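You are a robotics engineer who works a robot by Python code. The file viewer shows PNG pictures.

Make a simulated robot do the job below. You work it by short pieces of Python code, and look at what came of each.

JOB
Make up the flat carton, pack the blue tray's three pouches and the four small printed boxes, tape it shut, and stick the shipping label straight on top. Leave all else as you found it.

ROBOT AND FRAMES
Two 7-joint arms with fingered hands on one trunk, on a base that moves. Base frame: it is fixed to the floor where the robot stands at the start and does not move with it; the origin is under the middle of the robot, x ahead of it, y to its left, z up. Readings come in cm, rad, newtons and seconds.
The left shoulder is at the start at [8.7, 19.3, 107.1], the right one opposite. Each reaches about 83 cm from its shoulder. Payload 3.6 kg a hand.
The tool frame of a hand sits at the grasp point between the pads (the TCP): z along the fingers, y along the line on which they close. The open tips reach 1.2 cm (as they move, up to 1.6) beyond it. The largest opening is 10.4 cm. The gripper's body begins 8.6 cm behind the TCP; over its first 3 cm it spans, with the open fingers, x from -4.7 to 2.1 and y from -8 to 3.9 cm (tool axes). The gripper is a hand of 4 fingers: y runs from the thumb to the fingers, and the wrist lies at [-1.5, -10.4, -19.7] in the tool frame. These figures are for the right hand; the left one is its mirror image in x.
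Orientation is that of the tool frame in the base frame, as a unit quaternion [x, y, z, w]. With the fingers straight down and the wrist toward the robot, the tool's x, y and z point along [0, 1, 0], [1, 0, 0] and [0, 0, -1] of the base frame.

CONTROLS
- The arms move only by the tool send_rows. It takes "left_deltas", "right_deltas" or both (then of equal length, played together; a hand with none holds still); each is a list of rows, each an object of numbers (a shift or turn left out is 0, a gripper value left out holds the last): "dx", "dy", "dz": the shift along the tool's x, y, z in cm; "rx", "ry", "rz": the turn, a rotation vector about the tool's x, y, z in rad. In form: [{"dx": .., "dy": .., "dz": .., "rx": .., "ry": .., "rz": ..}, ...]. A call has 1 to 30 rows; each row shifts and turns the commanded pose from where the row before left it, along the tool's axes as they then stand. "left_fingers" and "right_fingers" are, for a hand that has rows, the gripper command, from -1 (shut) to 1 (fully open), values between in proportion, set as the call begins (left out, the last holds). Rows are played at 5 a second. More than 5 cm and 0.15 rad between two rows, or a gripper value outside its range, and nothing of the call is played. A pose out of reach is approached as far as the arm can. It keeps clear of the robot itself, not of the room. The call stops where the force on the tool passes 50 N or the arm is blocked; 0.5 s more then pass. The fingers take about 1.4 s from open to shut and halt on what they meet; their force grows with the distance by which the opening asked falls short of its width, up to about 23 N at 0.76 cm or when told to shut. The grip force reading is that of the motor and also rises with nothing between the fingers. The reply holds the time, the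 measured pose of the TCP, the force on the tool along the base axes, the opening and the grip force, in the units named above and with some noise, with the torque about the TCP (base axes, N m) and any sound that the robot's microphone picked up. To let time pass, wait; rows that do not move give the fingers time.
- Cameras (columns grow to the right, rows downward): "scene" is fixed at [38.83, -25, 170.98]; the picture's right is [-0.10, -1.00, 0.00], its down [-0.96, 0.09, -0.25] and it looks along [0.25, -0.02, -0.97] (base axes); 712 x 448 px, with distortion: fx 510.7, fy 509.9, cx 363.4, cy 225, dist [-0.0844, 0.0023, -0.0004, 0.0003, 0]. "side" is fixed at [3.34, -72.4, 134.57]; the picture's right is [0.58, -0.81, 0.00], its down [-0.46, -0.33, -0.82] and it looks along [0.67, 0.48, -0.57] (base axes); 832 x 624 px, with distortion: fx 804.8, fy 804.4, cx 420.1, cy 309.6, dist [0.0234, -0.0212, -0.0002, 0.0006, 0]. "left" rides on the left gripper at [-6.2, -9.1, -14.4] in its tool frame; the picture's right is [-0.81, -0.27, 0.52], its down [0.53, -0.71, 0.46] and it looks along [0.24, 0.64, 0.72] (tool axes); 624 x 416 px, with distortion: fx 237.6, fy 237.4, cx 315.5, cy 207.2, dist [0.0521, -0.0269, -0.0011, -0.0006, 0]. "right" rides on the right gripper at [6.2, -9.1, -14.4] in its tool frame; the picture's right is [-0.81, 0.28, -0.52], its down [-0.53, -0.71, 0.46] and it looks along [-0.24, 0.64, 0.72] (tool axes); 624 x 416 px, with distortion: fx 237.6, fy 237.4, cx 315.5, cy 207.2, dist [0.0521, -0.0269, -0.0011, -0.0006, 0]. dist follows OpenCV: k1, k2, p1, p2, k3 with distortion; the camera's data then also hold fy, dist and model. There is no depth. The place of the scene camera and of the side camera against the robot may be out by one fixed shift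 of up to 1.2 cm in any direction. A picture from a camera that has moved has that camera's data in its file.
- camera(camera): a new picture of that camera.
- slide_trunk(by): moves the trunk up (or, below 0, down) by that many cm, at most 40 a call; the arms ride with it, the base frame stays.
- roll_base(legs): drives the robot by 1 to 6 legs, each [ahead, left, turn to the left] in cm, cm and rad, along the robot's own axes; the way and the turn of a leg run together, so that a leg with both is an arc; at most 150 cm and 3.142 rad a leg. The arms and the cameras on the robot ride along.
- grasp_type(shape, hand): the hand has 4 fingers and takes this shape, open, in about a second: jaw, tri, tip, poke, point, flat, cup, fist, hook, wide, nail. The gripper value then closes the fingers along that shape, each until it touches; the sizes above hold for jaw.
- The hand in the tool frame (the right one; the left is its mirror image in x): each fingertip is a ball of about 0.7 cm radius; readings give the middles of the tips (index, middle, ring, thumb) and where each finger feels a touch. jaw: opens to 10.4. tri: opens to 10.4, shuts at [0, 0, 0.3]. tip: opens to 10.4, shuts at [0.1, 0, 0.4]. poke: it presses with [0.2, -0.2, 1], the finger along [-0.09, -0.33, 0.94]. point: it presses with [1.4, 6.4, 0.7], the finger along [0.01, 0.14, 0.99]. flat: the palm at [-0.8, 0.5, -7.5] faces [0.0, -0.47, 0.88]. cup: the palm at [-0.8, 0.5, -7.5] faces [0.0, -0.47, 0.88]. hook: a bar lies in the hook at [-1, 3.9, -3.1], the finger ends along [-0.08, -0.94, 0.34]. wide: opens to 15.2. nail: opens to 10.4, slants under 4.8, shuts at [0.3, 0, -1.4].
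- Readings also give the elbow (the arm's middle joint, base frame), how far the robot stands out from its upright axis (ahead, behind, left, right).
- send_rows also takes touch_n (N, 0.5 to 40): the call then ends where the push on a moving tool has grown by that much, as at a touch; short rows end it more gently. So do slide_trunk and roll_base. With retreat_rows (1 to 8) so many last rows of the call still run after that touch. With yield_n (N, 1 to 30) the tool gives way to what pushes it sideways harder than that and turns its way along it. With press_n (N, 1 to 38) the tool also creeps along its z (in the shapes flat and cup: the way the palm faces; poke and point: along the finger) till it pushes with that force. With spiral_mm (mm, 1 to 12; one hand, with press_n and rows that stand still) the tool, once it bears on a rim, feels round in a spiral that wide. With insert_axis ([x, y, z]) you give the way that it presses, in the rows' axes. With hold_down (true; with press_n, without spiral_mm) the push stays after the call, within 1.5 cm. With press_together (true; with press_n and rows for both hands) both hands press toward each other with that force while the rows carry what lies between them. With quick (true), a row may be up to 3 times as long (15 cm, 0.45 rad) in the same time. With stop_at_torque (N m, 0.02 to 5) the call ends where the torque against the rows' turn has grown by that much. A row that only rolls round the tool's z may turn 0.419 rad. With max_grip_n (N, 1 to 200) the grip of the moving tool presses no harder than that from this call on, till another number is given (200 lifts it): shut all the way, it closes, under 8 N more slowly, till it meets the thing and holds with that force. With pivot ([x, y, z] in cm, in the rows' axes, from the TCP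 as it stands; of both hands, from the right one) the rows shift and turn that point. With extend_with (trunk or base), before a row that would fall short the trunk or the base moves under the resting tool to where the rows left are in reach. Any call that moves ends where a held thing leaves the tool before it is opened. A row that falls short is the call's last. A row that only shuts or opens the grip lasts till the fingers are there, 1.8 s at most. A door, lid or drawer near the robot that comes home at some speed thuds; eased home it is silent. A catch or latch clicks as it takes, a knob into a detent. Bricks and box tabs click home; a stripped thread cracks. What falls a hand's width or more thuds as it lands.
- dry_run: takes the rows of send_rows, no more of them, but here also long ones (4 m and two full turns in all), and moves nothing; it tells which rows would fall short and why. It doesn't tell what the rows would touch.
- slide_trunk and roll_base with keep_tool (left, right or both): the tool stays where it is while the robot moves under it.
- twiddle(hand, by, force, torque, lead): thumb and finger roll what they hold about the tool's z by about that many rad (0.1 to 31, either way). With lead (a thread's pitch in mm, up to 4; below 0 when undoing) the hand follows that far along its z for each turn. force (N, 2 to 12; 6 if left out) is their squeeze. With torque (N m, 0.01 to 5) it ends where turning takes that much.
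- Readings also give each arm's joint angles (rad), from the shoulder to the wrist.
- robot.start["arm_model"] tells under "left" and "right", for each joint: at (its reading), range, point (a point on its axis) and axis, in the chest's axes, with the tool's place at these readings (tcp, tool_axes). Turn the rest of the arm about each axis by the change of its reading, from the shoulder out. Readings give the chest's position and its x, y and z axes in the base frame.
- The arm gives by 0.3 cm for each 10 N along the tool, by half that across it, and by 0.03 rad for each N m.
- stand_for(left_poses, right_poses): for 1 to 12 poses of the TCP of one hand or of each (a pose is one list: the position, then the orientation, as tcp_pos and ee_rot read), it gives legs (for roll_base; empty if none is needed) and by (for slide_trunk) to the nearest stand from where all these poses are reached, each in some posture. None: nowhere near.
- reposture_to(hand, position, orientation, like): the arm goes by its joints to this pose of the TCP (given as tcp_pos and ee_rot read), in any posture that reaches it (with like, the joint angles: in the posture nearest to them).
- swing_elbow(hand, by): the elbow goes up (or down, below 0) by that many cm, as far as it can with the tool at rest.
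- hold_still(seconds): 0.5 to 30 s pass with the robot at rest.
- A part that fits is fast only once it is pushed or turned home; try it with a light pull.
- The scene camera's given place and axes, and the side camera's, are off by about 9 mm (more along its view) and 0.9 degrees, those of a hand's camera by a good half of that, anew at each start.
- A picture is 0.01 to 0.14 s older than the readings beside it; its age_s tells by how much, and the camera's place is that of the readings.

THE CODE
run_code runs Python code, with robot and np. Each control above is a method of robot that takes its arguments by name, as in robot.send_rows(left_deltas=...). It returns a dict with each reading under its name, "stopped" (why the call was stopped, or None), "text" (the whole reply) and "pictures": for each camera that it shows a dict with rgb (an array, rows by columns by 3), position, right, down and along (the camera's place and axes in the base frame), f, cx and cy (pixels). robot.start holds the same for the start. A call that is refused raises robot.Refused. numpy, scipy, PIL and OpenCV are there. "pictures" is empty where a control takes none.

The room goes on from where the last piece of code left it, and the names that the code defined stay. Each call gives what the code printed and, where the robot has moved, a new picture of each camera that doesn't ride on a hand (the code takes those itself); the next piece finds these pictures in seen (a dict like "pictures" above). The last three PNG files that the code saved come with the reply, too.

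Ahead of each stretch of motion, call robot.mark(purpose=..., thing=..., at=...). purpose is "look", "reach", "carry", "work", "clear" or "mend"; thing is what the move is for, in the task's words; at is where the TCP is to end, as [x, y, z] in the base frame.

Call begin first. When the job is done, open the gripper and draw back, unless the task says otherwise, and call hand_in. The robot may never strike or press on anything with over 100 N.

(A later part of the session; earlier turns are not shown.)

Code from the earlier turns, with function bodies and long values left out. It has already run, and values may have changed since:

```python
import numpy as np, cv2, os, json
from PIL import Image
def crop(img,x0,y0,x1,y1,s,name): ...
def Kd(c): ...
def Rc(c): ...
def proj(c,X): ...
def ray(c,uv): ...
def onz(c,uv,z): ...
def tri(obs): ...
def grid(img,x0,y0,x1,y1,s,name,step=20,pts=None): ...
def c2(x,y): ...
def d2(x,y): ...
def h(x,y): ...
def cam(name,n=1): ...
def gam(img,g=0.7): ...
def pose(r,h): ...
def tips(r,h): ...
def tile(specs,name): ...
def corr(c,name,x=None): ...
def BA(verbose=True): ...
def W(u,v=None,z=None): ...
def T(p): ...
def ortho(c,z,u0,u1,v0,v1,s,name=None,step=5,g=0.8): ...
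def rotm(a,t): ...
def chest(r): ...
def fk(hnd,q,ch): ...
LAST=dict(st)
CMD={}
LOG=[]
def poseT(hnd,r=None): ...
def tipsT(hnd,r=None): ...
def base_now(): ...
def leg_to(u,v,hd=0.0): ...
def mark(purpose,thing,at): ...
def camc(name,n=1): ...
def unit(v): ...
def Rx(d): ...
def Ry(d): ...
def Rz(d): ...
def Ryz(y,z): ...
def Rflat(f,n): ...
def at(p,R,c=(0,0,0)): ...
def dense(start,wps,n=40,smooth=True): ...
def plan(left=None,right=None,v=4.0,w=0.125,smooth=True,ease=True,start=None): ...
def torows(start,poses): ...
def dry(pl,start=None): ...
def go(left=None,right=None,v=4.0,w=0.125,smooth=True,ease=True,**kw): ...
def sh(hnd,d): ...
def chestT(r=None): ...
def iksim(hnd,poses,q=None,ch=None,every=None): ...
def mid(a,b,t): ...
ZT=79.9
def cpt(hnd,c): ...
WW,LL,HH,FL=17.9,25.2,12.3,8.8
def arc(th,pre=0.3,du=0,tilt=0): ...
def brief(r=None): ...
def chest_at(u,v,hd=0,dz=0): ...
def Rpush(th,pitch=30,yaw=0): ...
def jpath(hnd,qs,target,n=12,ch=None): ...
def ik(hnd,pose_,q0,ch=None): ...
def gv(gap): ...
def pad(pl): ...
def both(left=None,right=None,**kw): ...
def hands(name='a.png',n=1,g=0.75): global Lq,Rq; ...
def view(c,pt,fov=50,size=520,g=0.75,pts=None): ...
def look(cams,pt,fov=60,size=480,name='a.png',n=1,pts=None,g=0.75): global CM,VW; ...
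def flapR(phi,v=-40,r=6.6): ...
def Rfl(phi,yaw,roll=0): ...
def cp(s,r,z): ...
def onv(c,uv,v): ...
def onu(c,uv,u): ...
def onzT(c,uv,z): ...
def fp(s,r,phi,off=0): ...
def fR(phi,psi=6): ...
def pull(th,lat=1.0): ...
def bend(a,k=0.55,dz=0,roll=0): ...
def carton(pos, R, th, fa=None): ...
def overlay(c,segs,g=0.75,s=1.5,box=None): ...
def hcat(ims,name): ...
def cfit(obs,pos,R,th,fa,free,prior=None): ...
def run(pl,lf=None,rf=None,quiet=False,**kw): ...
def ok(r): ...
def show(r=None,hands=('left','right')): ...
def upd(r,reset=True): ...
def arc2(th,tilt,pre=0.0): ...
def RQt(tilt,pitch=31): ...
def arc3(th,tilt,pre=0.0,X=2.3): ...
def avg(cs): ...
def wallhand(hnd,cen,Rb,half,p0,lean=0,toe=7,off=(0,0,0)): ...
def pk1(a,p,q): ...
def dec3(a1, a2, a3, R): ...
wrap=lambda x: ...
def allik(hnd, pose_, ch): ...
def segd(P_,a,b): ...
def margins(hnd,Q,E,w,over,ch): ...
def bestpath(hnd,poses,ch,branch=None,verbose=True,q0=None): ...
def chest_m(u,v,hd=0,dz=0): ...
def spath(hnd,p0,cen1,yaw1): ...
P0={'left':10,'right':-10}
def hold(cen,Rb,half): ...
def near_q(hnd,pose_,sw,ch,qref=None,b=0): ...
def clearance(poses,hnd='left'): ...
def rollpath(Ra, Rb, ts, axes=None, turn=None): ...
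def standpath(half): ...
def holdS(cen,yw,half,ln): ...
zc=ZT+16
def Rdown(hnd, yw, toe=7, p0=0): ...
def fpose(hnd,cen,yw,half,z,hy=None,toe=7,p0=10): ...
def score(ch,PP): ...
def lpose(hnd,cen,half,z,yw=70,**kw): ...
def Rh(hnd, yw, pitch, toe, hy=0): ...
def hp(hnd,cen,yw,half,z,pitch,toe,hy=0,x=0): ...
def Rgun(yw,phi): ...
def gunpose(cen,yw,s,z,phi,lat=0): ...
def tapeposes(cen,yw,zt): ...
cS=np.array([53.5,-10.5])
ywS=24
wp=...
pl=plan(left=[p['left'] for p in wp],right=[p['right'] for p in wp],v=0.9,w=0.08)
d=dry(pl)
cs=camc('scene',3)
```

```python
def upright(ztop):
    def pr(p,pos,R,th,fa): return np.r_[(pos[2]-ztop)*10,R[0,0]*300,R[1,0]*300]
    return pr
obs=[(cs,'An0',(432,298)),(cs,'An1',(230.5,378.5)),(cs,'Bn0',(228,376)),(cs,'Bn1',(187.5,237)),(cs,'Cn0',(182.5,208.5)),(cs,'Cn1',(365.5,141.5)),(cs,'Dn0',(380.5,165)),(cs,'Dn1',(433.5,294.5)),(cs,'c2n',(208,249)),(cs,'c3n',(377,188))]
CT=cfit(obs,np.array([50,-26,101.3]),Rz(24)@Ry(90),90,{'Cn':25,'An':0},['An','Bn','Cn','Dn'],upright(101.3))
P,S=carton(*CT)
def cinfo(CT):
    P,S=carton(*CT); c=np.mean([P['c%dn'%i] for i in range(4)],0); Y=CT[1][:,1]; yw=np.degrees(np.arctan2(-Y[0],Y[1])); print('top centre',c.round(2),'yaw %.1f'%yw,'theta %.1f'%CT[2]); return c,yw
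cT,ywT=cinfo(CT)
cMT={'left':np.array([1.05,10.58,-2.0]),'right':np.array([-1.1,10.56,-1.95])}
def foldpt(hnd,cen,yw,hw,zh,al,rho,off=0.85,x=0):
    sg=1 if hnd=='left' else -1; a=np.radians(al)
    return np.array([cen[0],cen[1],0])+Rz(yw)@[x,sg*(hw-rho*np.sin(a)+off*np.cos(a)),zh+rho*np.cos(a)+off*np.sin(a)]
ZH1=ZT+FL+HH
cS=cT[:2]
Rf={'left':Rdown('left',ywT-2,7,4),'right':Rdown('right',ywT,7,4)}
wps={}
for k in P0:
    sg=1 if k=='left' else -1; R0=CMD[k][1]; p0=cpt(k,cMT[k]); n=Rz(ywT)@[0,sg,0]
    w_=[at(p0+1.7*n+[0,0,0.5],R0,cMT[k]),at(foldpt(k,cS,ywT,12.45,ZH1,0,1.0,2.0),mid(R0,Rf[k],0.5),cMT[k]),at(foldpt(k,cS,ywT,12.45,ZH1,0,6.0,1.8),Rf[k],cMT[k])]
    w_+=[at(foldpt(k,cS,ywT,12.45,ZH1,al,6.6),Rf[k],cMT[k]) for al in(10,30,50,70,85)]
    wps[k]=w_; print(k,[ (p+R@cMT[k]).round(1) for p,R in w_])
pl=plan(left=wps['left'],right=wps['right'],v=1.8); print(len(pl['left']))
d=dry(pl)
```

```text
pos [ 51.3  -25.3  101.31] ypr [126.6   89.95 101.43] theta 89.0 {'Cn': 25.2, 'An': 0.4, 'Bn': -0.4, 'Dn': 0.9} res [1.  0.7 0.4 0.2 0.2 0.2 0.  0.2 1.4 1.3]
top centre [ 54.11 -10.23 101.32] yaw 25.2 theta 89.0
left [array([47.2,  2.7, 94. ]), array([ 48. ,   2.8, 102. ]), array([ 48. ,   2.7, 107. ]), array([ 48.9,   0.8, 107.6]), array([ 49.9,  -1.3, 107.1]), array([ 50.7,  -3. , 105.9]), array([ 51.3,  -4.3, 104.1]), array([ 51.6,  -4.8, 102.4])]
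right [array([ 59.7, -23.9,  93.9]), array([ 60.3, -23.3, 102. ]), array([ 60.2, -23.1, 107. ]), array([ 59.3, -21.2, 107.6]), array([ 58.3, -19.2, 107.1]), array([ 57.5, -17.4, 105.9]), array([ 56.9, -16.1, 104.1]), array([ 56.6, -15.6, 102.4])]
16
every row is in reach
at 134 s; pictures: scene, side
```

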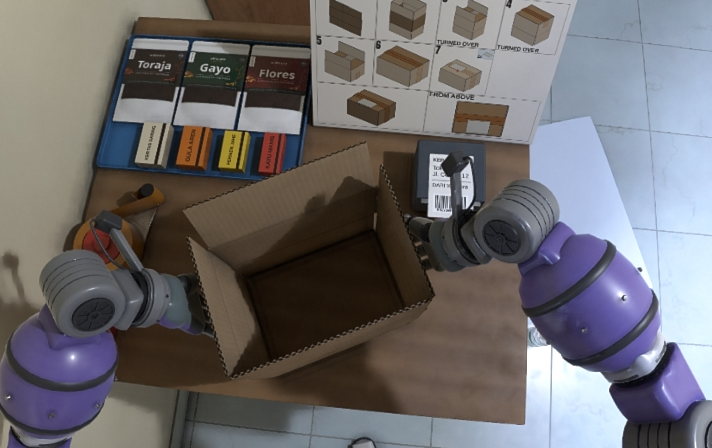

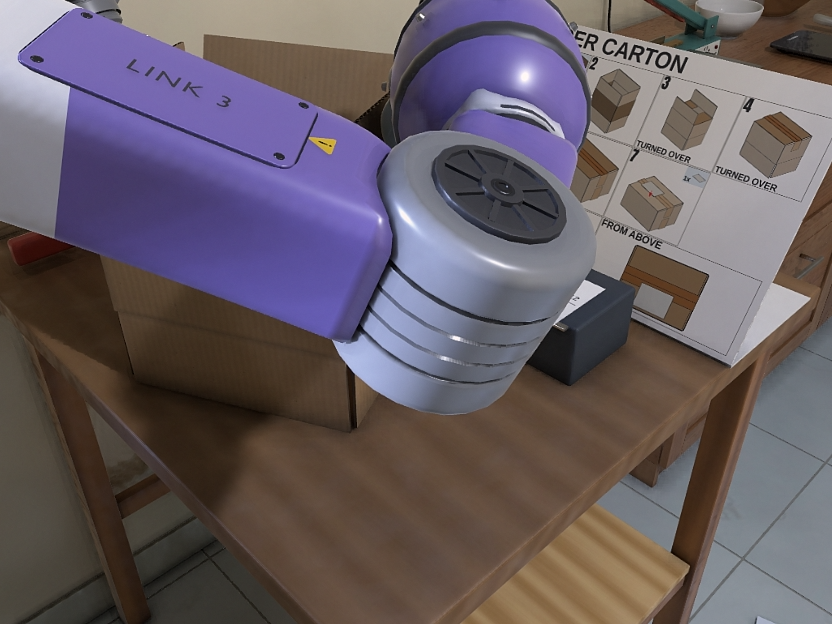

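```python
mark('reach','short flaps of the carton',wps['right'][2][0])
r=go(left=wps['left'][:3],right=wps['right'][:3],v=2.5); brief()
```

```text
t 135.8 
L p [ 51.89  -1.72 116.04] y [-0.2   0.29 -0.94] z [ 0.34 -0.88 -0.34] F [-0.1 -0.4  0.4] M [ 0.03  0.02 -0.03] gap 9.62 0.1 elb [ 28.  25. 114.] q [ 1.3   0.34 -0.69  1.85  1.43 -1.77  2.89] touch 
R p [ 58.11 -17.77 116.31] y [ 0.21 -0.28 -0.94] z [-0.38  0.86 -0.34] F [ 0.  -0.7  0.5] M [ 0.   -0.02 -0.05] gap 9.6 0.1 elb [ 42. -48. 119.] q [ 1.16  1.04 -0.47  1.7   1.81 -1.79  2.05] touch 
t 135.8 FL [-0.1 -0.4  0.4] FR [ 0.  -0.7  0.5] L None R None None []
at 136 s; pictures: scene, side
```

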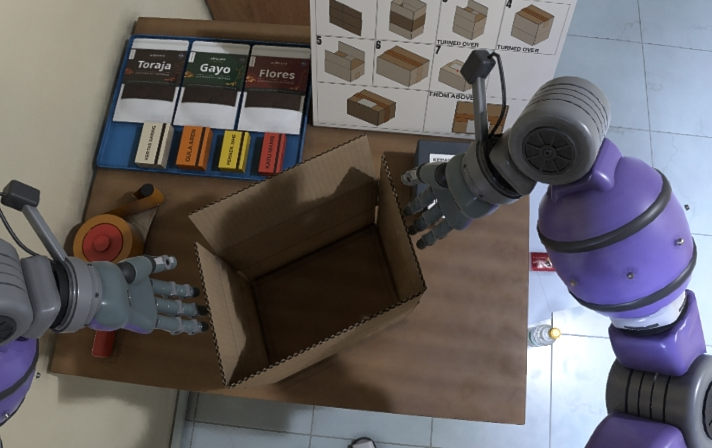

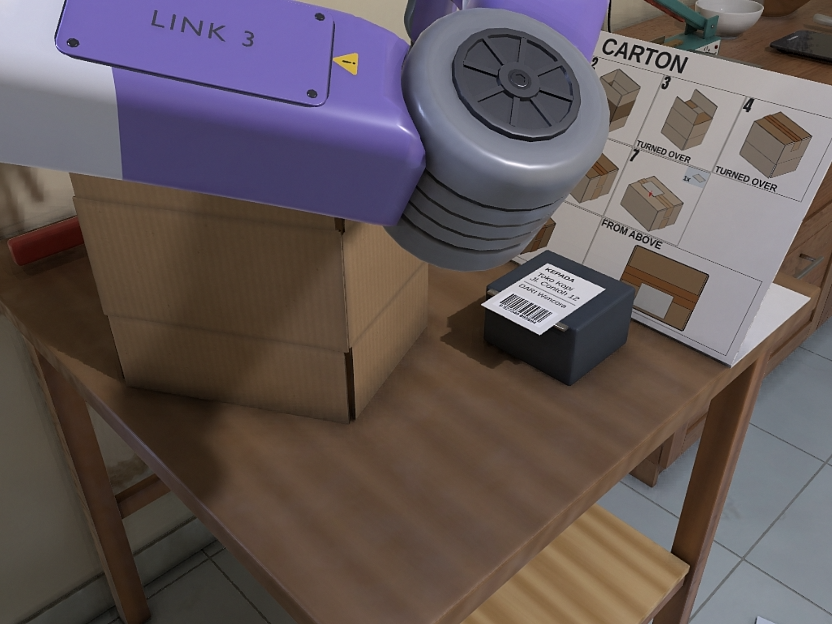

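```python
cs=camc('scene',3)
tile([(gam(cs['rgb'],0.7),170,125,460,400,3.4,20,None)],'a.png')
```

```text
at 136 s; pictures: a.png
```

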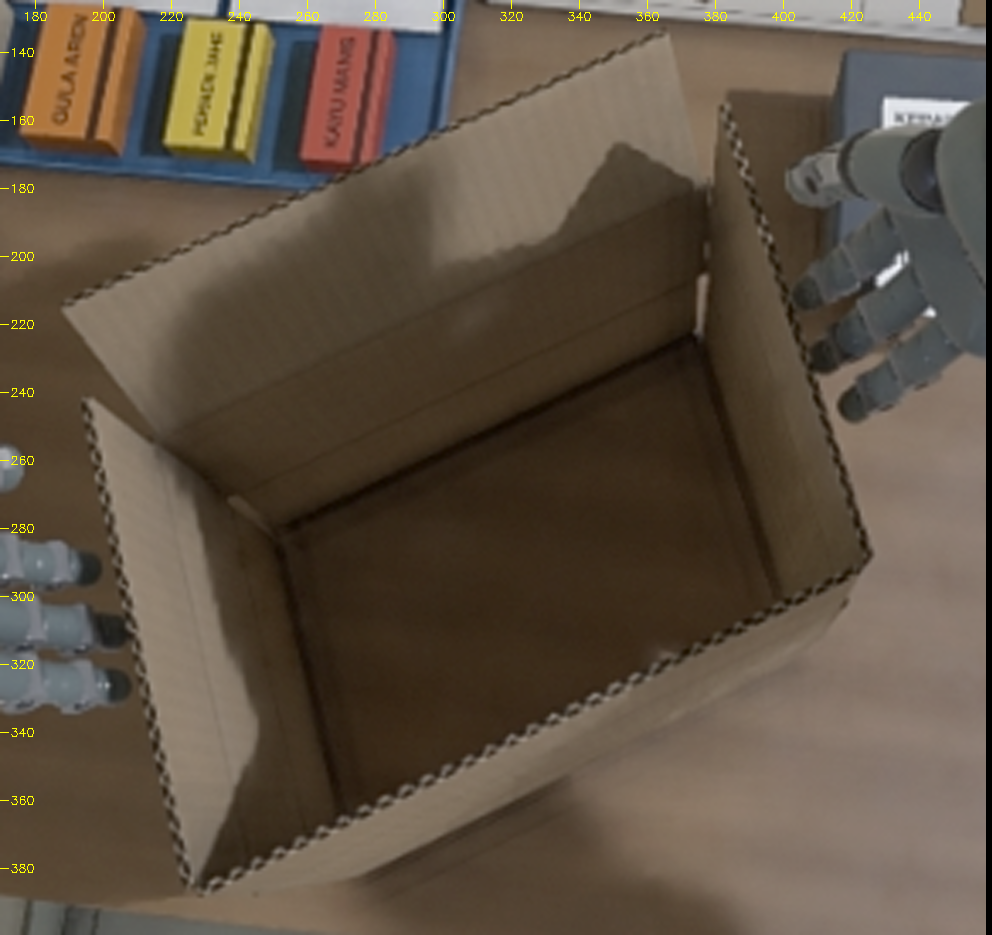

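```python
obs=[(cs,'An0',(424,290)),(cs,'An1',(229,387)),(cs,'Bn0',(226,384.5)),(cs,'Bn1',(195,241.5)),(cs,'Cn0',(188,214.5)),(cs,'Cn1',(365,134)),(cs,'Dn0',(382.5,155.5)),(cs,'Dn1',(425.5,287)),(cs,'c2n',(214,254)),(cs,'c3n',(378,180))]
CT=cfit(obs,CT[0],CT[1],82,{'Cn':25,'An':0},['An','Bn','Cn','Dn'],upright(101.3)); c2,y2=cinfo(CT)
yF=26.0
wf={k:[at(foldpt(k,c2[:2],yF,12.45,ZH1,al,6.6),Rf[k],cMT[k]) for al in(10,30,50,70,84)] for k in P0}
mark('work','short flaps of the carton',wf['right'][-1][0])
r=go(left=wf['left'],right=wf['right'],v=1.5); brief()
```

```text
pos [ 52.12 -24.27 101.31] ypr [135.2   89.92 105.44] theta 80.6 {'Cn': 24.3, 'An': 0.5, 'Bn': -0.3, 'Dn': 1.4} res [1.7 0.6 0.3 0.4 0.3 0.1 0.3 0.3 0.5 1.7]
top centre [ 54.26 -10.22 101.32] yaw 29.8 theta 80.6
t 138.0 
L p [ 55.67  -9.57 111.91] y [-0.2   0.3  -0.93] z [ 0.34 -0.87 -0.35] F [0.6 0.4 2.7] M [0.18 0.08 0.  ] gap 9.62 0.2 elb [ 31.  21. 115.] q [ 1.33  0.18 -0.89  1.69  1.3  -1.61  2.9 ] touch [None, [0.49, 10.51, -0.72], None, None]
R p [ 54.9   -9.99 111.96] y [ 0.21 -0.28 -0.94] z [-0.38  0.86 -0.34] F [-1.3  0.9  1.9] M [-0.1   0.02  0.01] gap 9.6 0.0 elb [ 42. -45. 116.] q [ 1.1   0.92 -0.55  1.87  1.7  -1.66  2.22] touch [None, [-1.27, 10.42, -1.78], [-3.67, 10.51, -2.43], None]
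t 138.0 FL [0.6 0.4 2.7] FR [-1.3  0.9  1.9] L [None, [0.49, 10.51, -0.72], None, None] R [None, [-1.27, 10.42, -1.78], [-3.67, 10.51, -2.43], None] None []
at 138 s; pictures: scene, side
```

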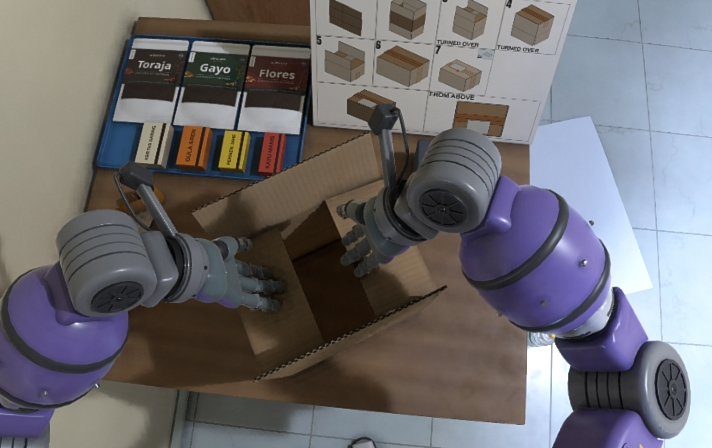

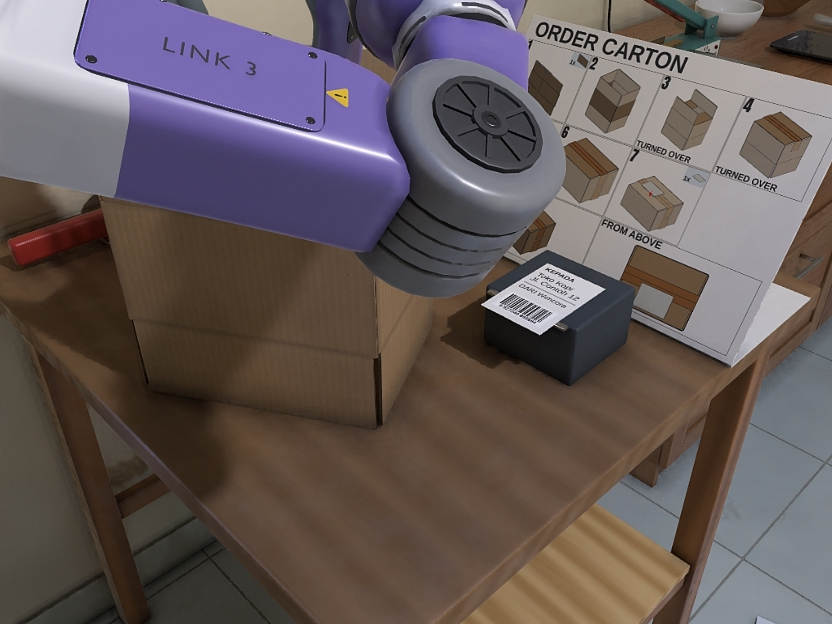

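```python
cs=camc('scene',3); cd=camc('side',3)
tile([(gam(cs['rgb'],0.6),170,125,460,400,3.4,20,None)],'a.png')
tile([(gam(cd['rgb'],0.7),80,170,470,450,2.4,20,None)],'b.png')
print(np.array(LAST['left_fingertips']),np.array(LAST['right_fingertips'])); print(tipsT('left'),tipsT('right'))
```

```text
[[-1.12  9.61 -2.47]
 [ 0.83  9.75 -1.2 ]
 [ 3.32  9.81 -2.39]
 [-3.99  5.7  -4.75]] [[ 1.04  9.58 -2.54]
 [-1.1   9.98 -1.29]
 [-3.31  9.76 -2.54]
 [ 4.1   5.67 -4.74]]
[[ 53.94  -4.13 103.71]
 [ 52.55  -5.96 103.28]
 [ 49.85  -5.86 103.83]
 [ 56.59  -2.19 107.95]] [[ 58.83 -14.42 103.95]
 [ 56.52 -14.38 102.98]
 [ 54.96 -16.34 103.46]
 [ 61.6  -13.89 108.59]]
at 138 s; pictures: a.png, b.png
```

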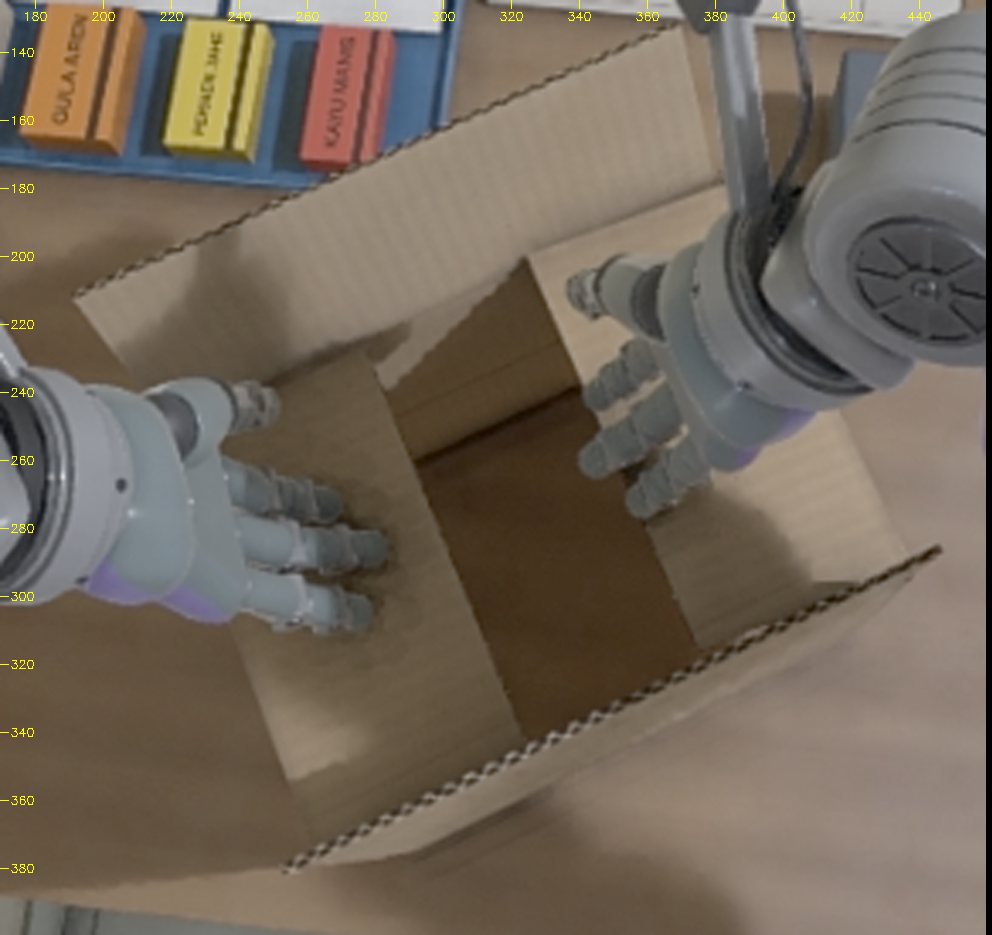

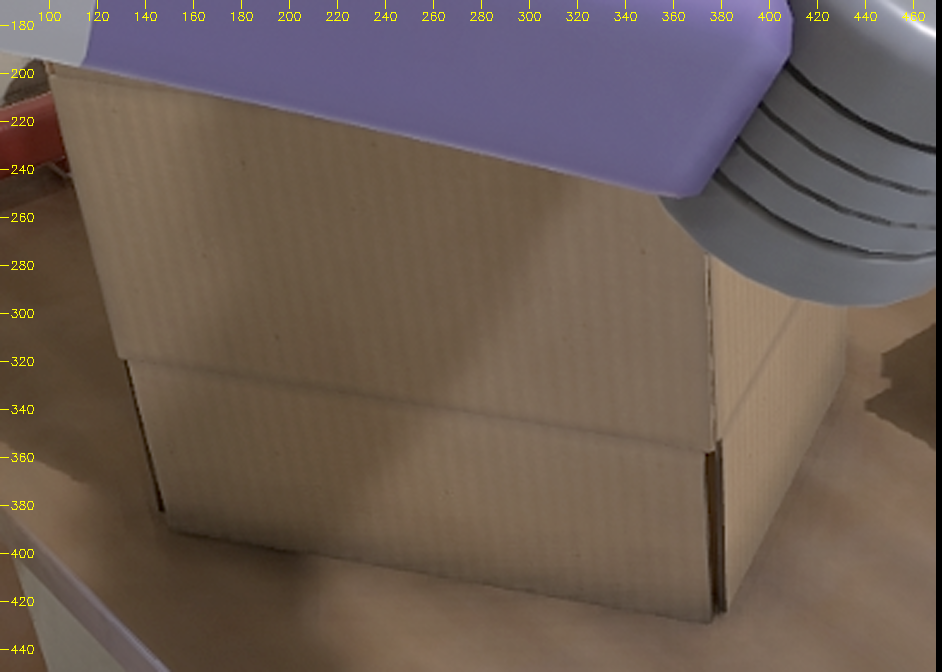

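```python
obs=[(cs,'An0',(446,286)),(cs,'An1',(253,380.5)),(cs,'Cn0',(191.5,211.5)),(cs,'Cn1',(369,132)),(cs,'Bn1',(277,228.5)),(cs,'Dn0',(324.5,200.5)),(cd,'c0f',(376,357)),(cd,'c1f',(129,319)),(cd,'Af0',(376,428)),(cd,'Af1',(150,390)),(cd,'Df1',(383,423)),(cd,'Df0',(430,322))]
CT=cfit(obs,CT[0],CT[1],86,{'Cn':25,'An':0,'Bn':-75,'Dn':-75},['An','Bn','Cn','Dn','Af'],upright(101.3)); c2,y2=cinfo(CT)
P,S=carton(*CT)
Image.fromarray(overlay(cs,S,s=3.2,g=0.6,box=(170,115,470,400))).save('a.png')
for k in P0: print(k,((tipsT(k)-c2)@Rz(y2)).round(2))
```

```text
pos [ 53.08 -26.82 101.29] ypr [30.2  89.88  0.34] theta 87.5 {'Cn': 27.3, 'An': 1.1, 'Bn': -81.9, 'Dn': -81.7, 'Af': 2.4} res [0.7 0.5 0.9 1.1 1.2 1.3 1.6 2.1 0.6 1.3 1.6 3.8]
top centre [ 54.75 -11.78 101.31] yaw 29.9 theta 87.5
left [[ 3.11  7.04  2.4 ]
 [ 0.99  6.15  1.97]
 [-1.31  7.58  2.52]
 [ 6.37  7.41  6.64]]
right [[ 2.23 -4.32  2.64]
 [ 0.24 -3.13  1.67]
 [-2.09 -4.05  2.15]
 [ 4.89 -5.24  7.28]]
at 138 s; pictures: a.png
```

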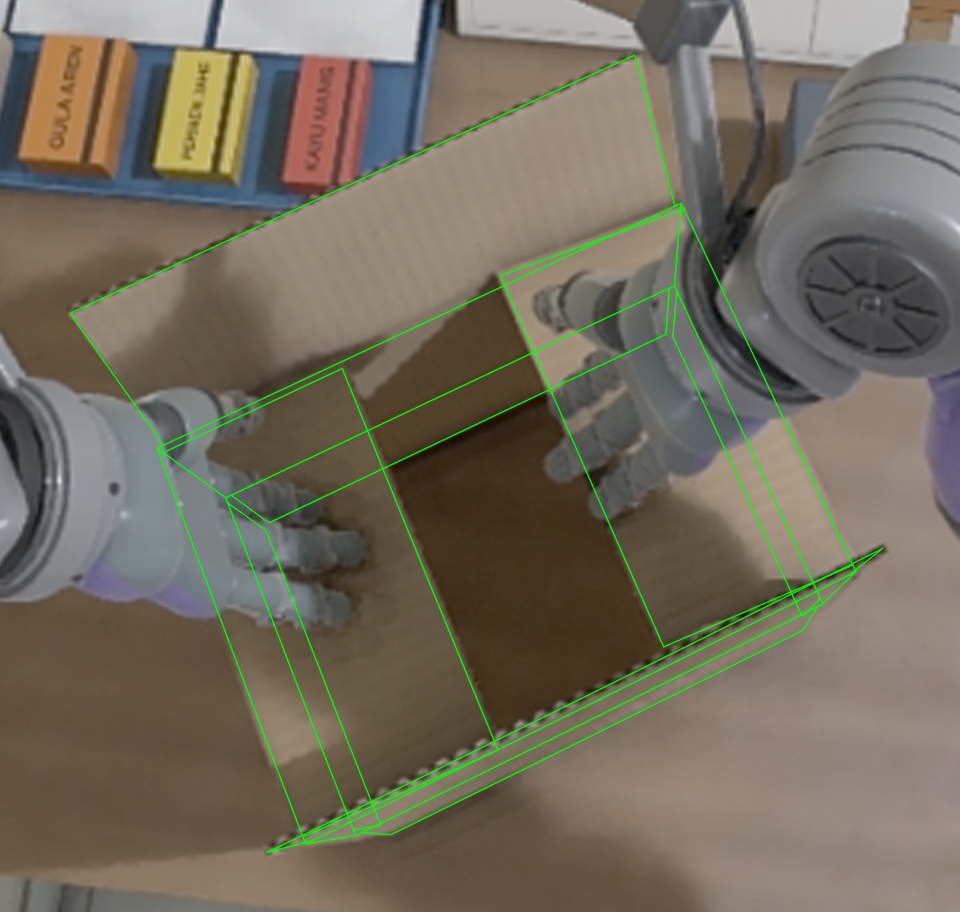

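```python
def bp(c,yw,x,y,z): return np.array([c[0],c[1],0])+Rz(yw)@[x,y,z]
for k in P0: print(k,((cpt(k,cMT[k])-c2)@Rz(y2)).round(2))
wf={'left':[at(bp(c2,y2,0.8,7.7,ZH1+1.1),Rf['left'],cMT['left']),at(bp(c2,y2,0.8,8.0,ZH1-0.5),Rf['left'],cMT['left']),at(bp(c2,y2,0.8,8.1,ZH1-3.0),Rf['left'],cMT['left'])],
    'right':[at(bp(c2,y2,0.2,-6.8,ZH1+1.3),Rf['right'],cMT['right']),at(bp(c2,y2,0.2,-7.9,ZH1-0.5),Rf['right'],cMT['right']),at(bp(c2,y2,0.2,-8.1,ZH1-3.0),Rf['right'],cMT['right'])]}
mark('work','short flaps of the carton',wf['right'][-1][0])
r=go(left=wf['left'],right=wf['right'],v=1.2); brief()
for k in P0: print(k,((tipsT(k)-c2+[0,0,0.3])@Rz(y2)).round(2))
```

```text
left [0.75 7.56 1.23]
right [-0.05 -4.36  1.23]
  off left [ 0.17 -0.36  0.46] 0.031
t 140.1 
L p [ 55.37  -9.28 107.51] y [-0.19  0.28 -0.94] z [ 0.34 -0.88 -0.33] F [ 0.5 -4.1  3.9] M [-0.16  0.04  0.1 ] gap 9.62 0.1 elb [ 29.  21. 112.] q [ 1.24  0.21 -0.92  1.7   1.25 -1.54  2.84] touch [None, [1.41, 11.41, -3.34], None, None]
R p [ 56.9  -13.16 107.28] y [ 0.21 -0.27 -0.94] z [-0.38  0.86 -0.34] F [-0.7  1.2  1.9] M [ 0.01  0.04 -0.01] gap 9.6 0.0 elb [ 41. -47. 115.] q [ 0.99  0.97 -0.54  1.77  1.67 -1.59  2.04] touch [None, [-1.52, 11.65, -2.18], None, None]
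t 140.1 FL [ 0.5 -4.1  3.9] FR [-0.7  1.2  1.9] L [None, [1.41, 11.41, -3.34], None, None] R [None, [-1.52, 11.65, -2.18], None, None] None []
left [[ 2.97  7.28 -1.81]
 [ 0.76  8.26 -3.11]
 [-1.44  7.83 -1.68]
 [ 6.25  7.72  2.41]]
right [[ 2.36 -7.99 -1.8 ]
 [ 0.4  -7.75 -3.32]
 [-1.88 -7.58 -2.35]
 [ 5.02 -8.96  2.83]]
at 140 s; pictures: scene, side
```

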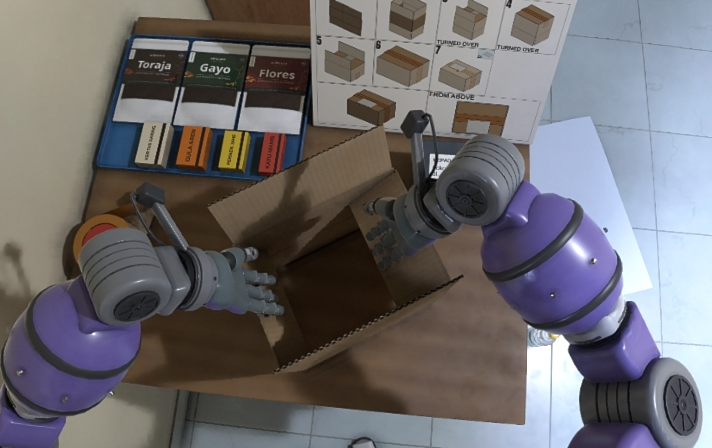

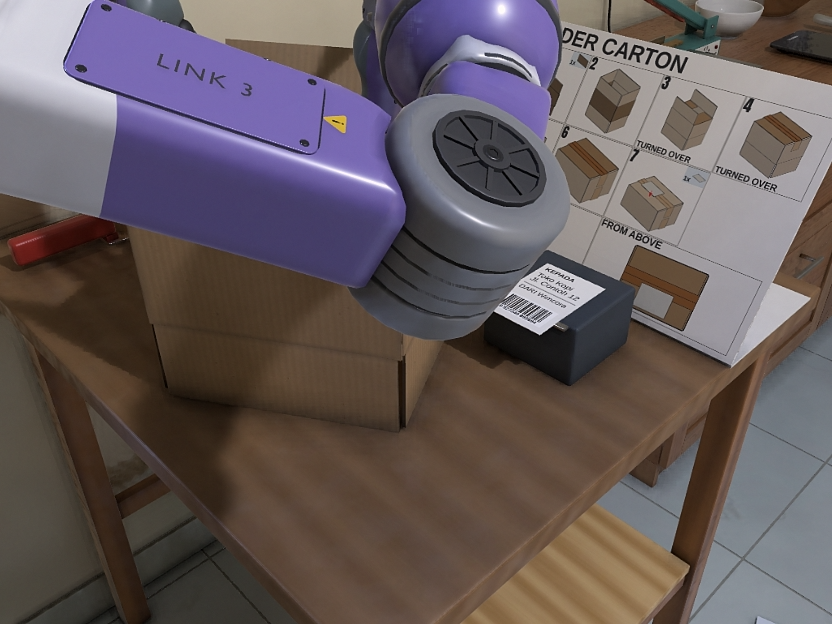

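```python
cs=camc('scene',3); cd=camc('side',3)
tile([(gam(cs['rgb'],0.55),190,115,480,390,3.4,20,None)],'a.png')
tile([(gam(cd['rgb'],0.7),110,190,500,450,2.4,20,None)],'b.png')
```

```text
at 140 s; pictures: a.png, b.png
```

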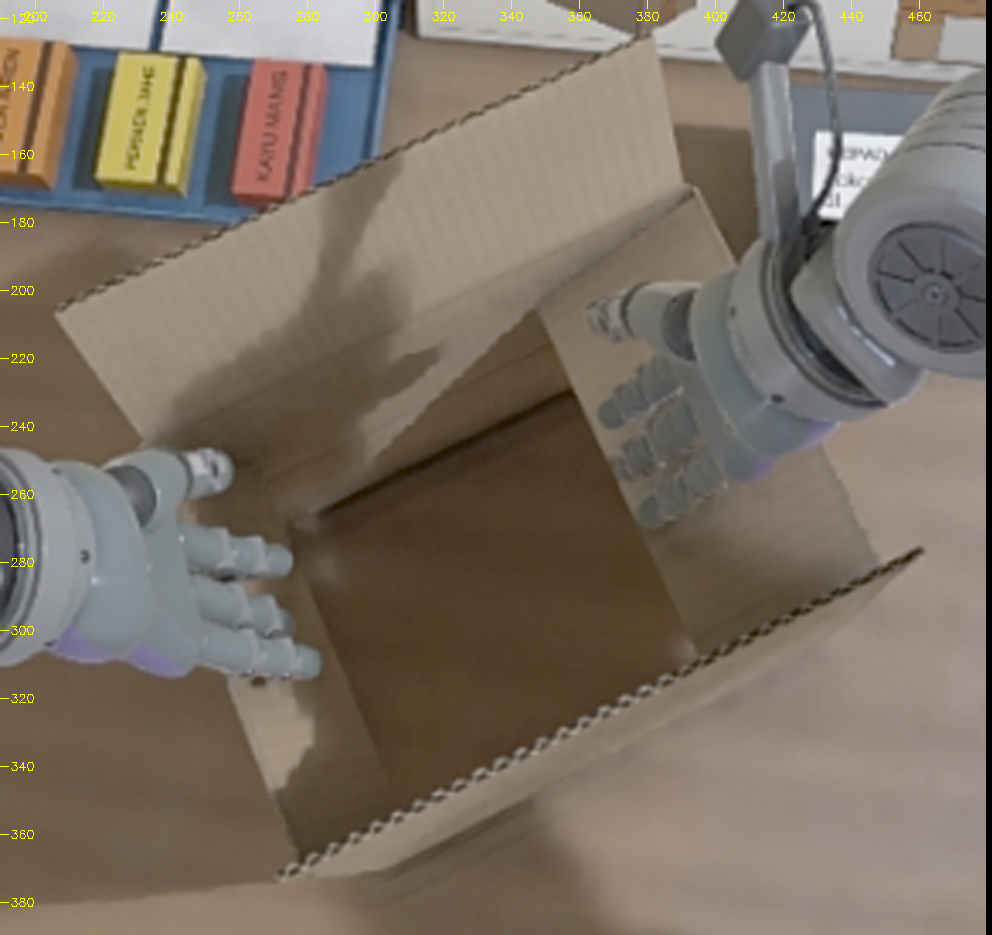

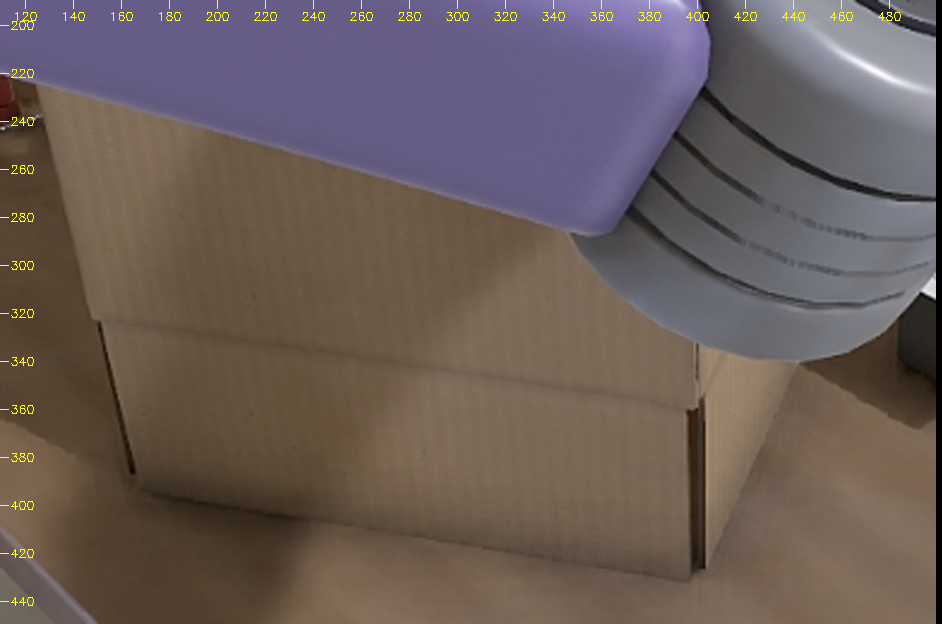

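```python
obs=[(cs,'An0',(460.5,276)),(cs,'An1',(271,373)),(cs,'Cn0',(206,206.5)),(cs,'Cn1',(381,125)),(cs,'c3n',(394,169)),(cs,'Bn1',(275,268)),(cs,'Dn0',(348,205)),(cd,'c0f',(398,359)),(cd,'c1f',(148,322)),(cd,'Af0',(397,431)),(cd,'Af1',(169,394)),(cd,'Df1',(404,426))]
CT=cfit(obs,CT[0],CT[1],88,{'Cn':25,'An':0,'Bn':-140,'Dn':-120},['An','Bn','Cn','Dn','Af'],upright(101.3)); c2,y2=cinfo(CT)
P,S=carton(*CT); print({k:P[k].round(1) for k in('c0n','c1n','c2n','c3n')})
for k in P0: print(k,((tipsT(k)-c2+[0,0,0.3])@Rz(y2)).round(2))
ch=chestT()
# long flap fingertip poses: scan hand yaw in branch 0
def lp(k,cen,yw,half,z,hy,pitch,toe=7,x=0):
    sg=1 if k=='left' else -1
    return at(bp(cen,yw-90,x,sg*half,z),Rh(k,hy,pitch,toe),cMT[k])
for k in P0:
    for hy in(10,-5,-20,-35):
        for pitch in(75,90,105):
            ps=[lp(k,c2,y2,13 if k=='left' else 10.5,113,hy,pitch),lp(k,c2,y2,12 if k=='left' else 9.5,107.5,hy,pitch),lp(k,(54,-11),66,11 if k=='left' else 9,107.5,hy,pitch),lp(k,(54,-11),66,3.5,101.5,hy,pitch)]
            Q,mm,c,E=bestpath(k,ps,ch,branch=0,verbose=False); print(k,hy,pitch,mm.round(2),Q[:,6].round(1),Q[:,5].round(1))
```

```text
pos [ 54.16 -28.67 101.32] ypr [ 15.89  89.98 -14.9 ] theta 87.0 {'Cn': 28.9, 'An': -0.5, 'Bn': -148.6, 'Dn': -120.5, 'Af': 1.3} res [ 0.3  0.6  0.7  0.6  3.1 17.1  1.   2.1  0.5  1.2  2.2  2.2]
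top centre [ 55.63 -13.67 101.32] yaw 30.8 theta 87.0
{'c0n': array([ 54.2, -28.7, 101.3]), 'c1n': array([ 41.3,  -7. , 101.3]), 'c2n': array([ 57.1,   1.3, 101.3]), 'c3n': array([ 70. , -20.3, 101.3])}
left [[ 3.3   9.3  -1.82]
 [ 1.11 10.32 -3.12]
 [-1.1   9.92 -1.7 ]
 [ 6.59  9.69  2.4 ]]
right [[ 2.45 -5.95 -1.81]
 [ 0.49 -5.69 -3.33]
 [-1.79 -5.48 -2.36]
 [ 5.09 -6.97  2.82]]
left 10 75 [0.4  0.41 0.43 0.35] [2.4 2.5 2.6 2.6] [-1.3 -1.3 -1.5 -1.6]
left 10 90 [-0.74  0.21  0.66  0.54] [2.  2.1 2.3 2.5] [-1.5 -1.3 -1.1 -0.9]
left 10 105 [-7.26 -5.82  0.42  0.43] [2.1 2.  2.2 2.3] [-1.7 -1.7 -1.6 -1.3]
left -5 75 [0.39 0.44 0.52 0.56] [2.1 2.1 2.3 2.4] [-1.4 -1.3 -1.3 -1.2]
left -5 90 [-3.   -1.46  0.6   0.55] [1.8 1.7 2.1 2.2] [-1.7 -1.6 -1.4 -1.2]
left -5 105 [-9.75 -8.35 -0.51  0.29] [1.9 1.8 1.8 2. ] [-1.9 -1.8 -1.9 -1.5]
left -20 75 [0.31 0.38 0.54 0.69] [1.6 1.6 1.8 2. ] [-1.4 -1.3 -1.1 -0.9]
left -20 90 [-5.3  -3.79  0.5   0.46] [1.5 1.5 1.7 1.8] [-1.8 -1.7 -1.5 -1.2]
left -20 105 [-11.86 -10.49  -2.46   0.07] [1.7 1.6 1.5 1.7] [-2.  -1.9 -2.  -1.8]
left -35 75 [-1.32  0.19  0.62  0.64] [1.2 1.2 1.5 1.6] [-1.7 -1.6 -1.4 -1.2]
left -35 90 [-7.49 -6.01  0.33  0.37] [1.3 1.3 1.4 1.5] [-1.9 -1.8 -1.7 -1.4]
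left -35 105 [-13.46 -12.13  -3.89  -1.7 ] [1.4 1.4 1.3 1.4] [-2.1 -2.  -2.  -1.9]
right 10 75 [ 0.04 -0.02  0.18  0.34] [2.9 2.8 2.7 2.6] [-1.8 -1.7 -1.7 -1.6]
right 10 90 [0.49 0.49 0.63 0.48] [2.5 2.5 2.4 2.4] [-1.1 -1.  -1.  -0.8]
right 10 105 [0.46 0.55 0.57 0.64] [2.5 2.5 2.4 2.4] [-1.4 -1.3 -1.3 -1.2]
right -5 75 [-0.12 -0.19  0.01  0.17] [3.1 3.1 3.  2.8] [-0.9 -1.5 -1.7 -1.8]
right -5 90 [0.38 0.32 0.43 0.29] [2.6 2.6 2.5 2.6] [-0.8 -0.7 -0.7 -0.5]
right -5 105 [0.38 0.46 0.45 0.39] [2.6 2.5 2.5 2.4] [-1.1 -1.  -1.  -0.8]
right -20 75 [-0.22 -0.3  -0.11  0.1 ] [-2.7 -2.8 -2.9 -2.8] [-1.7 -1.5 -1.4 -1.5]
right -20 90 [0.19 0.15 0.23 0.03] [2.7 2.8 2.8 2.8] [-0.6 -0.4 -0.4 -0.1]
right -20 105 [0.3  0.36 0.35 0.36] [2.7 2.6 2.6 2.6] [-0.9 -0.7 -0.8 -0.6]
right -35 75 [-0.25 -0.33 -0.15  0.1 ] [-2.4 -2.4 -2.5 -2.5] [-1.8 -1.7 -1.6 -1.6]
right -35 90 [0.09 0.01 0.21 0.39] [-2.6 -2.6 -2.7 -2.6] [-1.4 -1.3 -1.2 -1.2]
right -35 105 [0.19 0.21 0.24 0.21] [2.8 2.7 2.8 2.8] [-0.6 -0.4 -0.5 -0.3]
at 140 s; pictures: none, as the robot has not moved
```

```python
wf={'left':[at(bp(c2,y2,1.0,8.8,ZH1+0.3),Rf['left'],cMT['left']),at(bp(c2,y2,1.5,9.0,ZH1+7.0),Rf['left'],cMT['left'])],
    'right':[at(bp(c2,y2,0.3,-6.2,ZH1+0.3),Rf['right'],cMT['right']),at(bp(c2,y2,-1.0,-8.5,ZH1+7.0),Rf['right'],cMT['right'])]}
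mark('clear','short flaps of the carton',wf['right'][-1][0])
r=go(left=wf['left'],right=wf['right'],v=2.5); brief()
cs=camc('scene',3); cl=camc('left',2); cr=camc('right',2)
tile([(gam(cs['rgb'],0.55),190,115,480,390,3.4,20,None)],'a.png')
look([cl,cr],np.r_[c2[:2],100],fov=70,size=520,name='b.png')
```

```text
t 142.0 
L p [ 56.14  -9.57 117.33] y [-0.2   0.29 -0.94] z [ 0.34 -0.88 -0.34] F [-0.3 -0.2 -0.1] M [-0.02 -0.04  0.01] gap 9.62 0.1 elb [ 32.  21. 118.] q [ 1.46  0.16 -0.87  1.65  1.39 -1.65  2.95] touch 
R p [ 57.06 -16.34 117.28] y [ 0.21 -0.28 -0.94] z [-0.38  0.86 -0.34] F [-1.   1.   0.1] M [-0.01 -0.04  0.  ] gap 9.6 0.2 elb [ 42. -47. 119.] q [ 1.19  1.02 -0.47  1.75  1.82 -1.79  2.12] touch 
t 142.0 FL [-0.3 -0.2 -0.1] FR [-1.   1.   0.1] L None R None None []
at 142 s; pictures: scene, side, a.png, b.png
```

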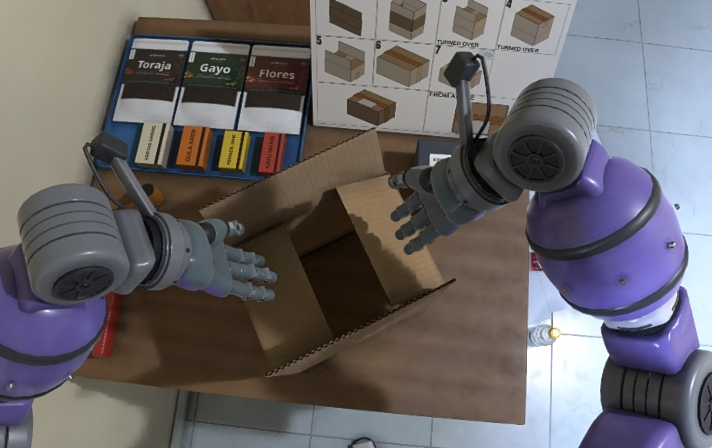

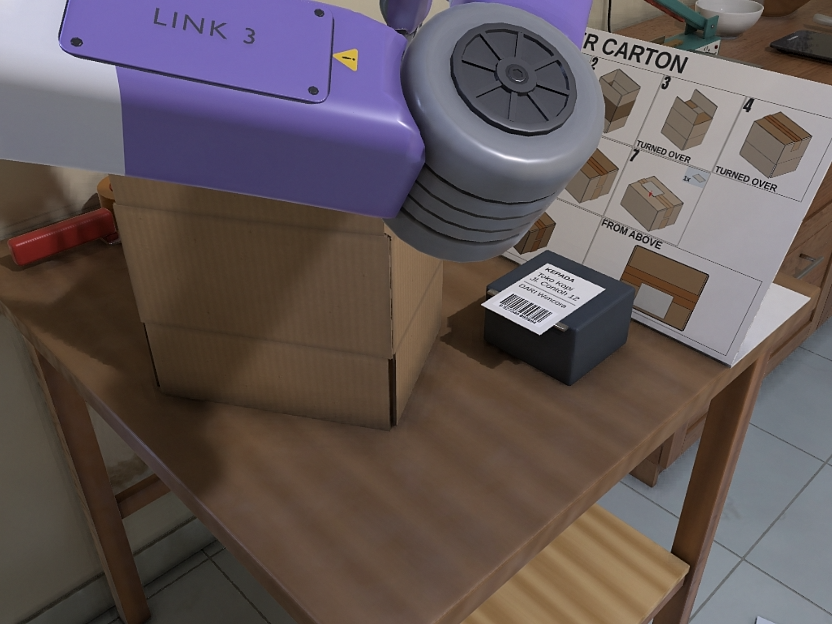

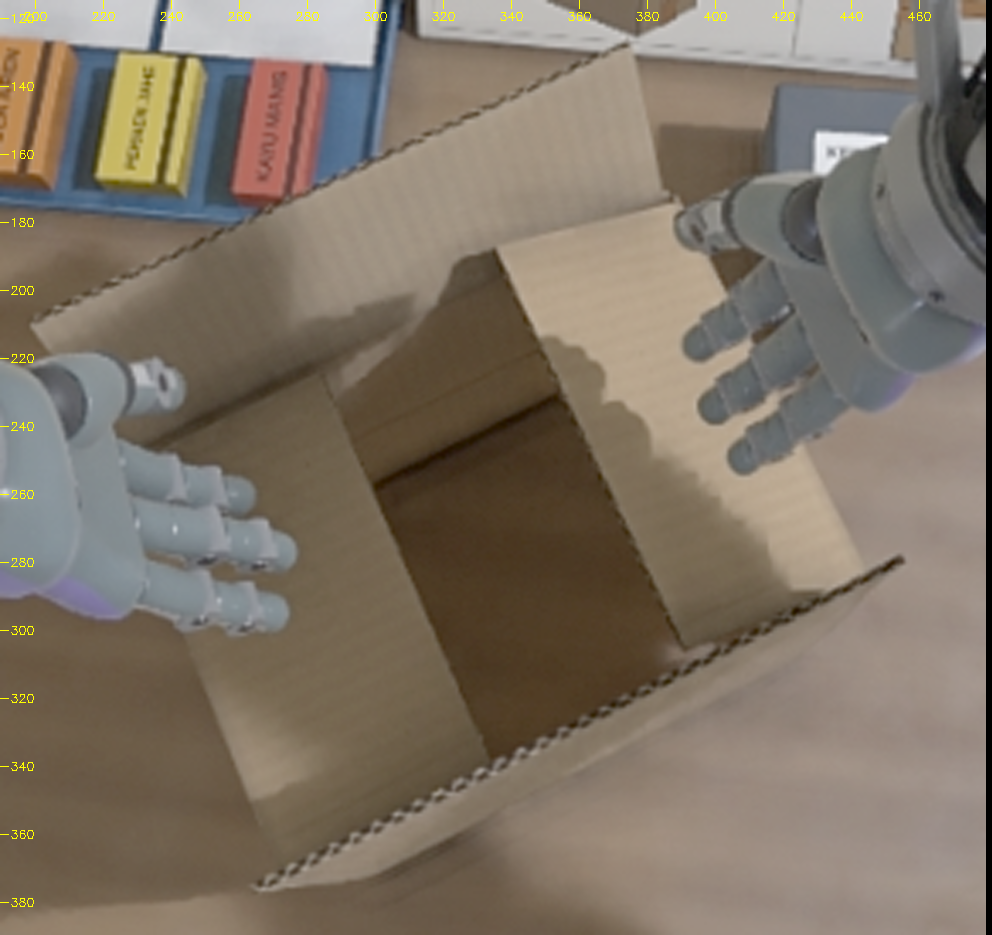

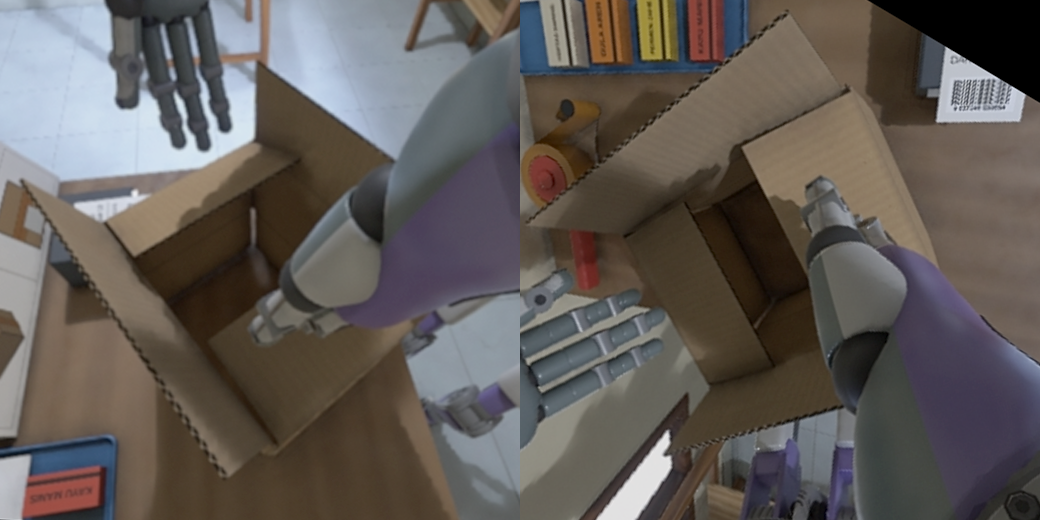

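```python
cd=camc('side',2)
obs=[(cs,'An0',(455,279)),(cs,'An1',(264,376)),(cs,'Cn0',(199,209.5)),(cs,'Cn1',(375,127.5)),(cs,'c3n',(387,171.5)),(cs,'Bn1',(285,223.5)),(cs,'Dn0',(335.5,188)),(cs,'Dn1',(391,305)),(cd,'c0f',(391,358)),(cd,'c0n',(389,235)),(cd,'c1f',(141,321)),(cd,'Af0',(390,430)),(cd,'Af1',(161,392)),(cd,'Df1',(397,425)),
(VW[1],'Bn1',(686-520,203)),(VW[1],'Bn0',(772-520,365)),(VW[1],'Dn0',(742-520,147)),(VW[1],'Cn1',(787-520,11)),(VW[1],'c2n',(626-520,236)),(VW[0],'Dn0',(133,259)),(VW[0],'Dn1',(299,162)),(VW[0],'An0',(259,62)),(VW[0],'Cn1',(22,180)),(VW[0],'Cn0',(225,477))]
CT=cfit(obs,CT[0],CT[1],88,{'Cn':25,'An':0,'Bn':-90,'Dn':-70},['An','Bn','Cn','Dn','Af'],upright(101.3)); c2,y2=cinfo(CT)
```

```text
pos [ 54.07 -27.8  101.48] ypr [-56.99  89.84 -87.6 ] theta 87.3 {'Cn': 22.4, 'An': 2.8, 'Bn': -85.3, 'Dn': -65.9, 'Af': 4.7} res [0.7 1.3 2.5 1.6 1.5 2.2 0.4 1.  4.2 1.  3.2 0.5 1.4 1.7 1.  1.2 2.5 6.  2.8 1.1 2.6 2.5 2.7 6.8]
top centre [ 55.56 -12.77 101.45] yaw 30.6 theta 87.3
at 142 s; pictures: none, as the robot has not moved
```

```python
A_={'left':(75,90,110,130,150),'right':(60,88,110,130,151)}
wf={k:[at(foldpt(k,c2[:2],y2,12.45,ZH1,al,5.6,x=0.3),Rf[k],cMT[k]) for al in A_[k]] for k in P0}
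mark('work','short flaps of the carton',wf['right'][-1][0])
r=go(left=wf['left'],right=wf['right'],v=1.6); brief()
for k in P0: print(k,((tipsT(k)-c2+[0,0,0.45])@Rz(y2)).round(2))
cs=camc('scene',3)
tile([(gam(cs['rgb'],0.55),190,115,480,390,3.4,20,None)],'a.png')
```

```text
off left [ 0.19 -0.36  0.41] 0.027
t 144.4 
L p [ 55.25  -9.85 106.04] y [-0.19  0.28 -0.94] z [ 0.34 -0.88 -0.33] F [ 1.3 -3.7  0.7] M [-0.22 -0.08  0.05] gap 9.62 0.1 elb [ 29.  21. 112.] q [ 1.23  0.23 -0.96  1.7   1.24 -1.48  2.85] touch [None, [1.1, 10.13, -4.09], None, None]
R p [ 58.31 -14.7  105.91] y [ 0.21 -0.28 -0.94] z [-0.38  0.86 -0.34] F [0.1 1.4 3.2] M [0.03 0.07 0.03] gap 9.6 0.0 elb [ 40. -47. 115.] q [ 0.97  0.97 -0.53  1.7   1.67 -1.59  1.95] touch [None, [-1.11, 10.78, -2.14], None, None]
t 144.4 FL [ 1.3 -3.7  0.7] FR [0.1 1.4 3.2] L [None, [1.1, 10.13, -4.09], None, None] R [None, [-1.11, 10.78, -2.14], None, None] None []
left [[ 2.47  8.09 -3.25]
 [ 0.15  8.39 -3.95]
 [-1.93  8.68 -3.14]
 [ 5.74  8.49  0.98]]
right [[ 2.5  -8.83 -3.14]
 [ 0.54 -8.12 -4.39]
 [-1.8  -8.32 -3.6 ]
 [ 5.14 -9.82  1.51]]
at 144 s; pictures: scene, side, a.png
```

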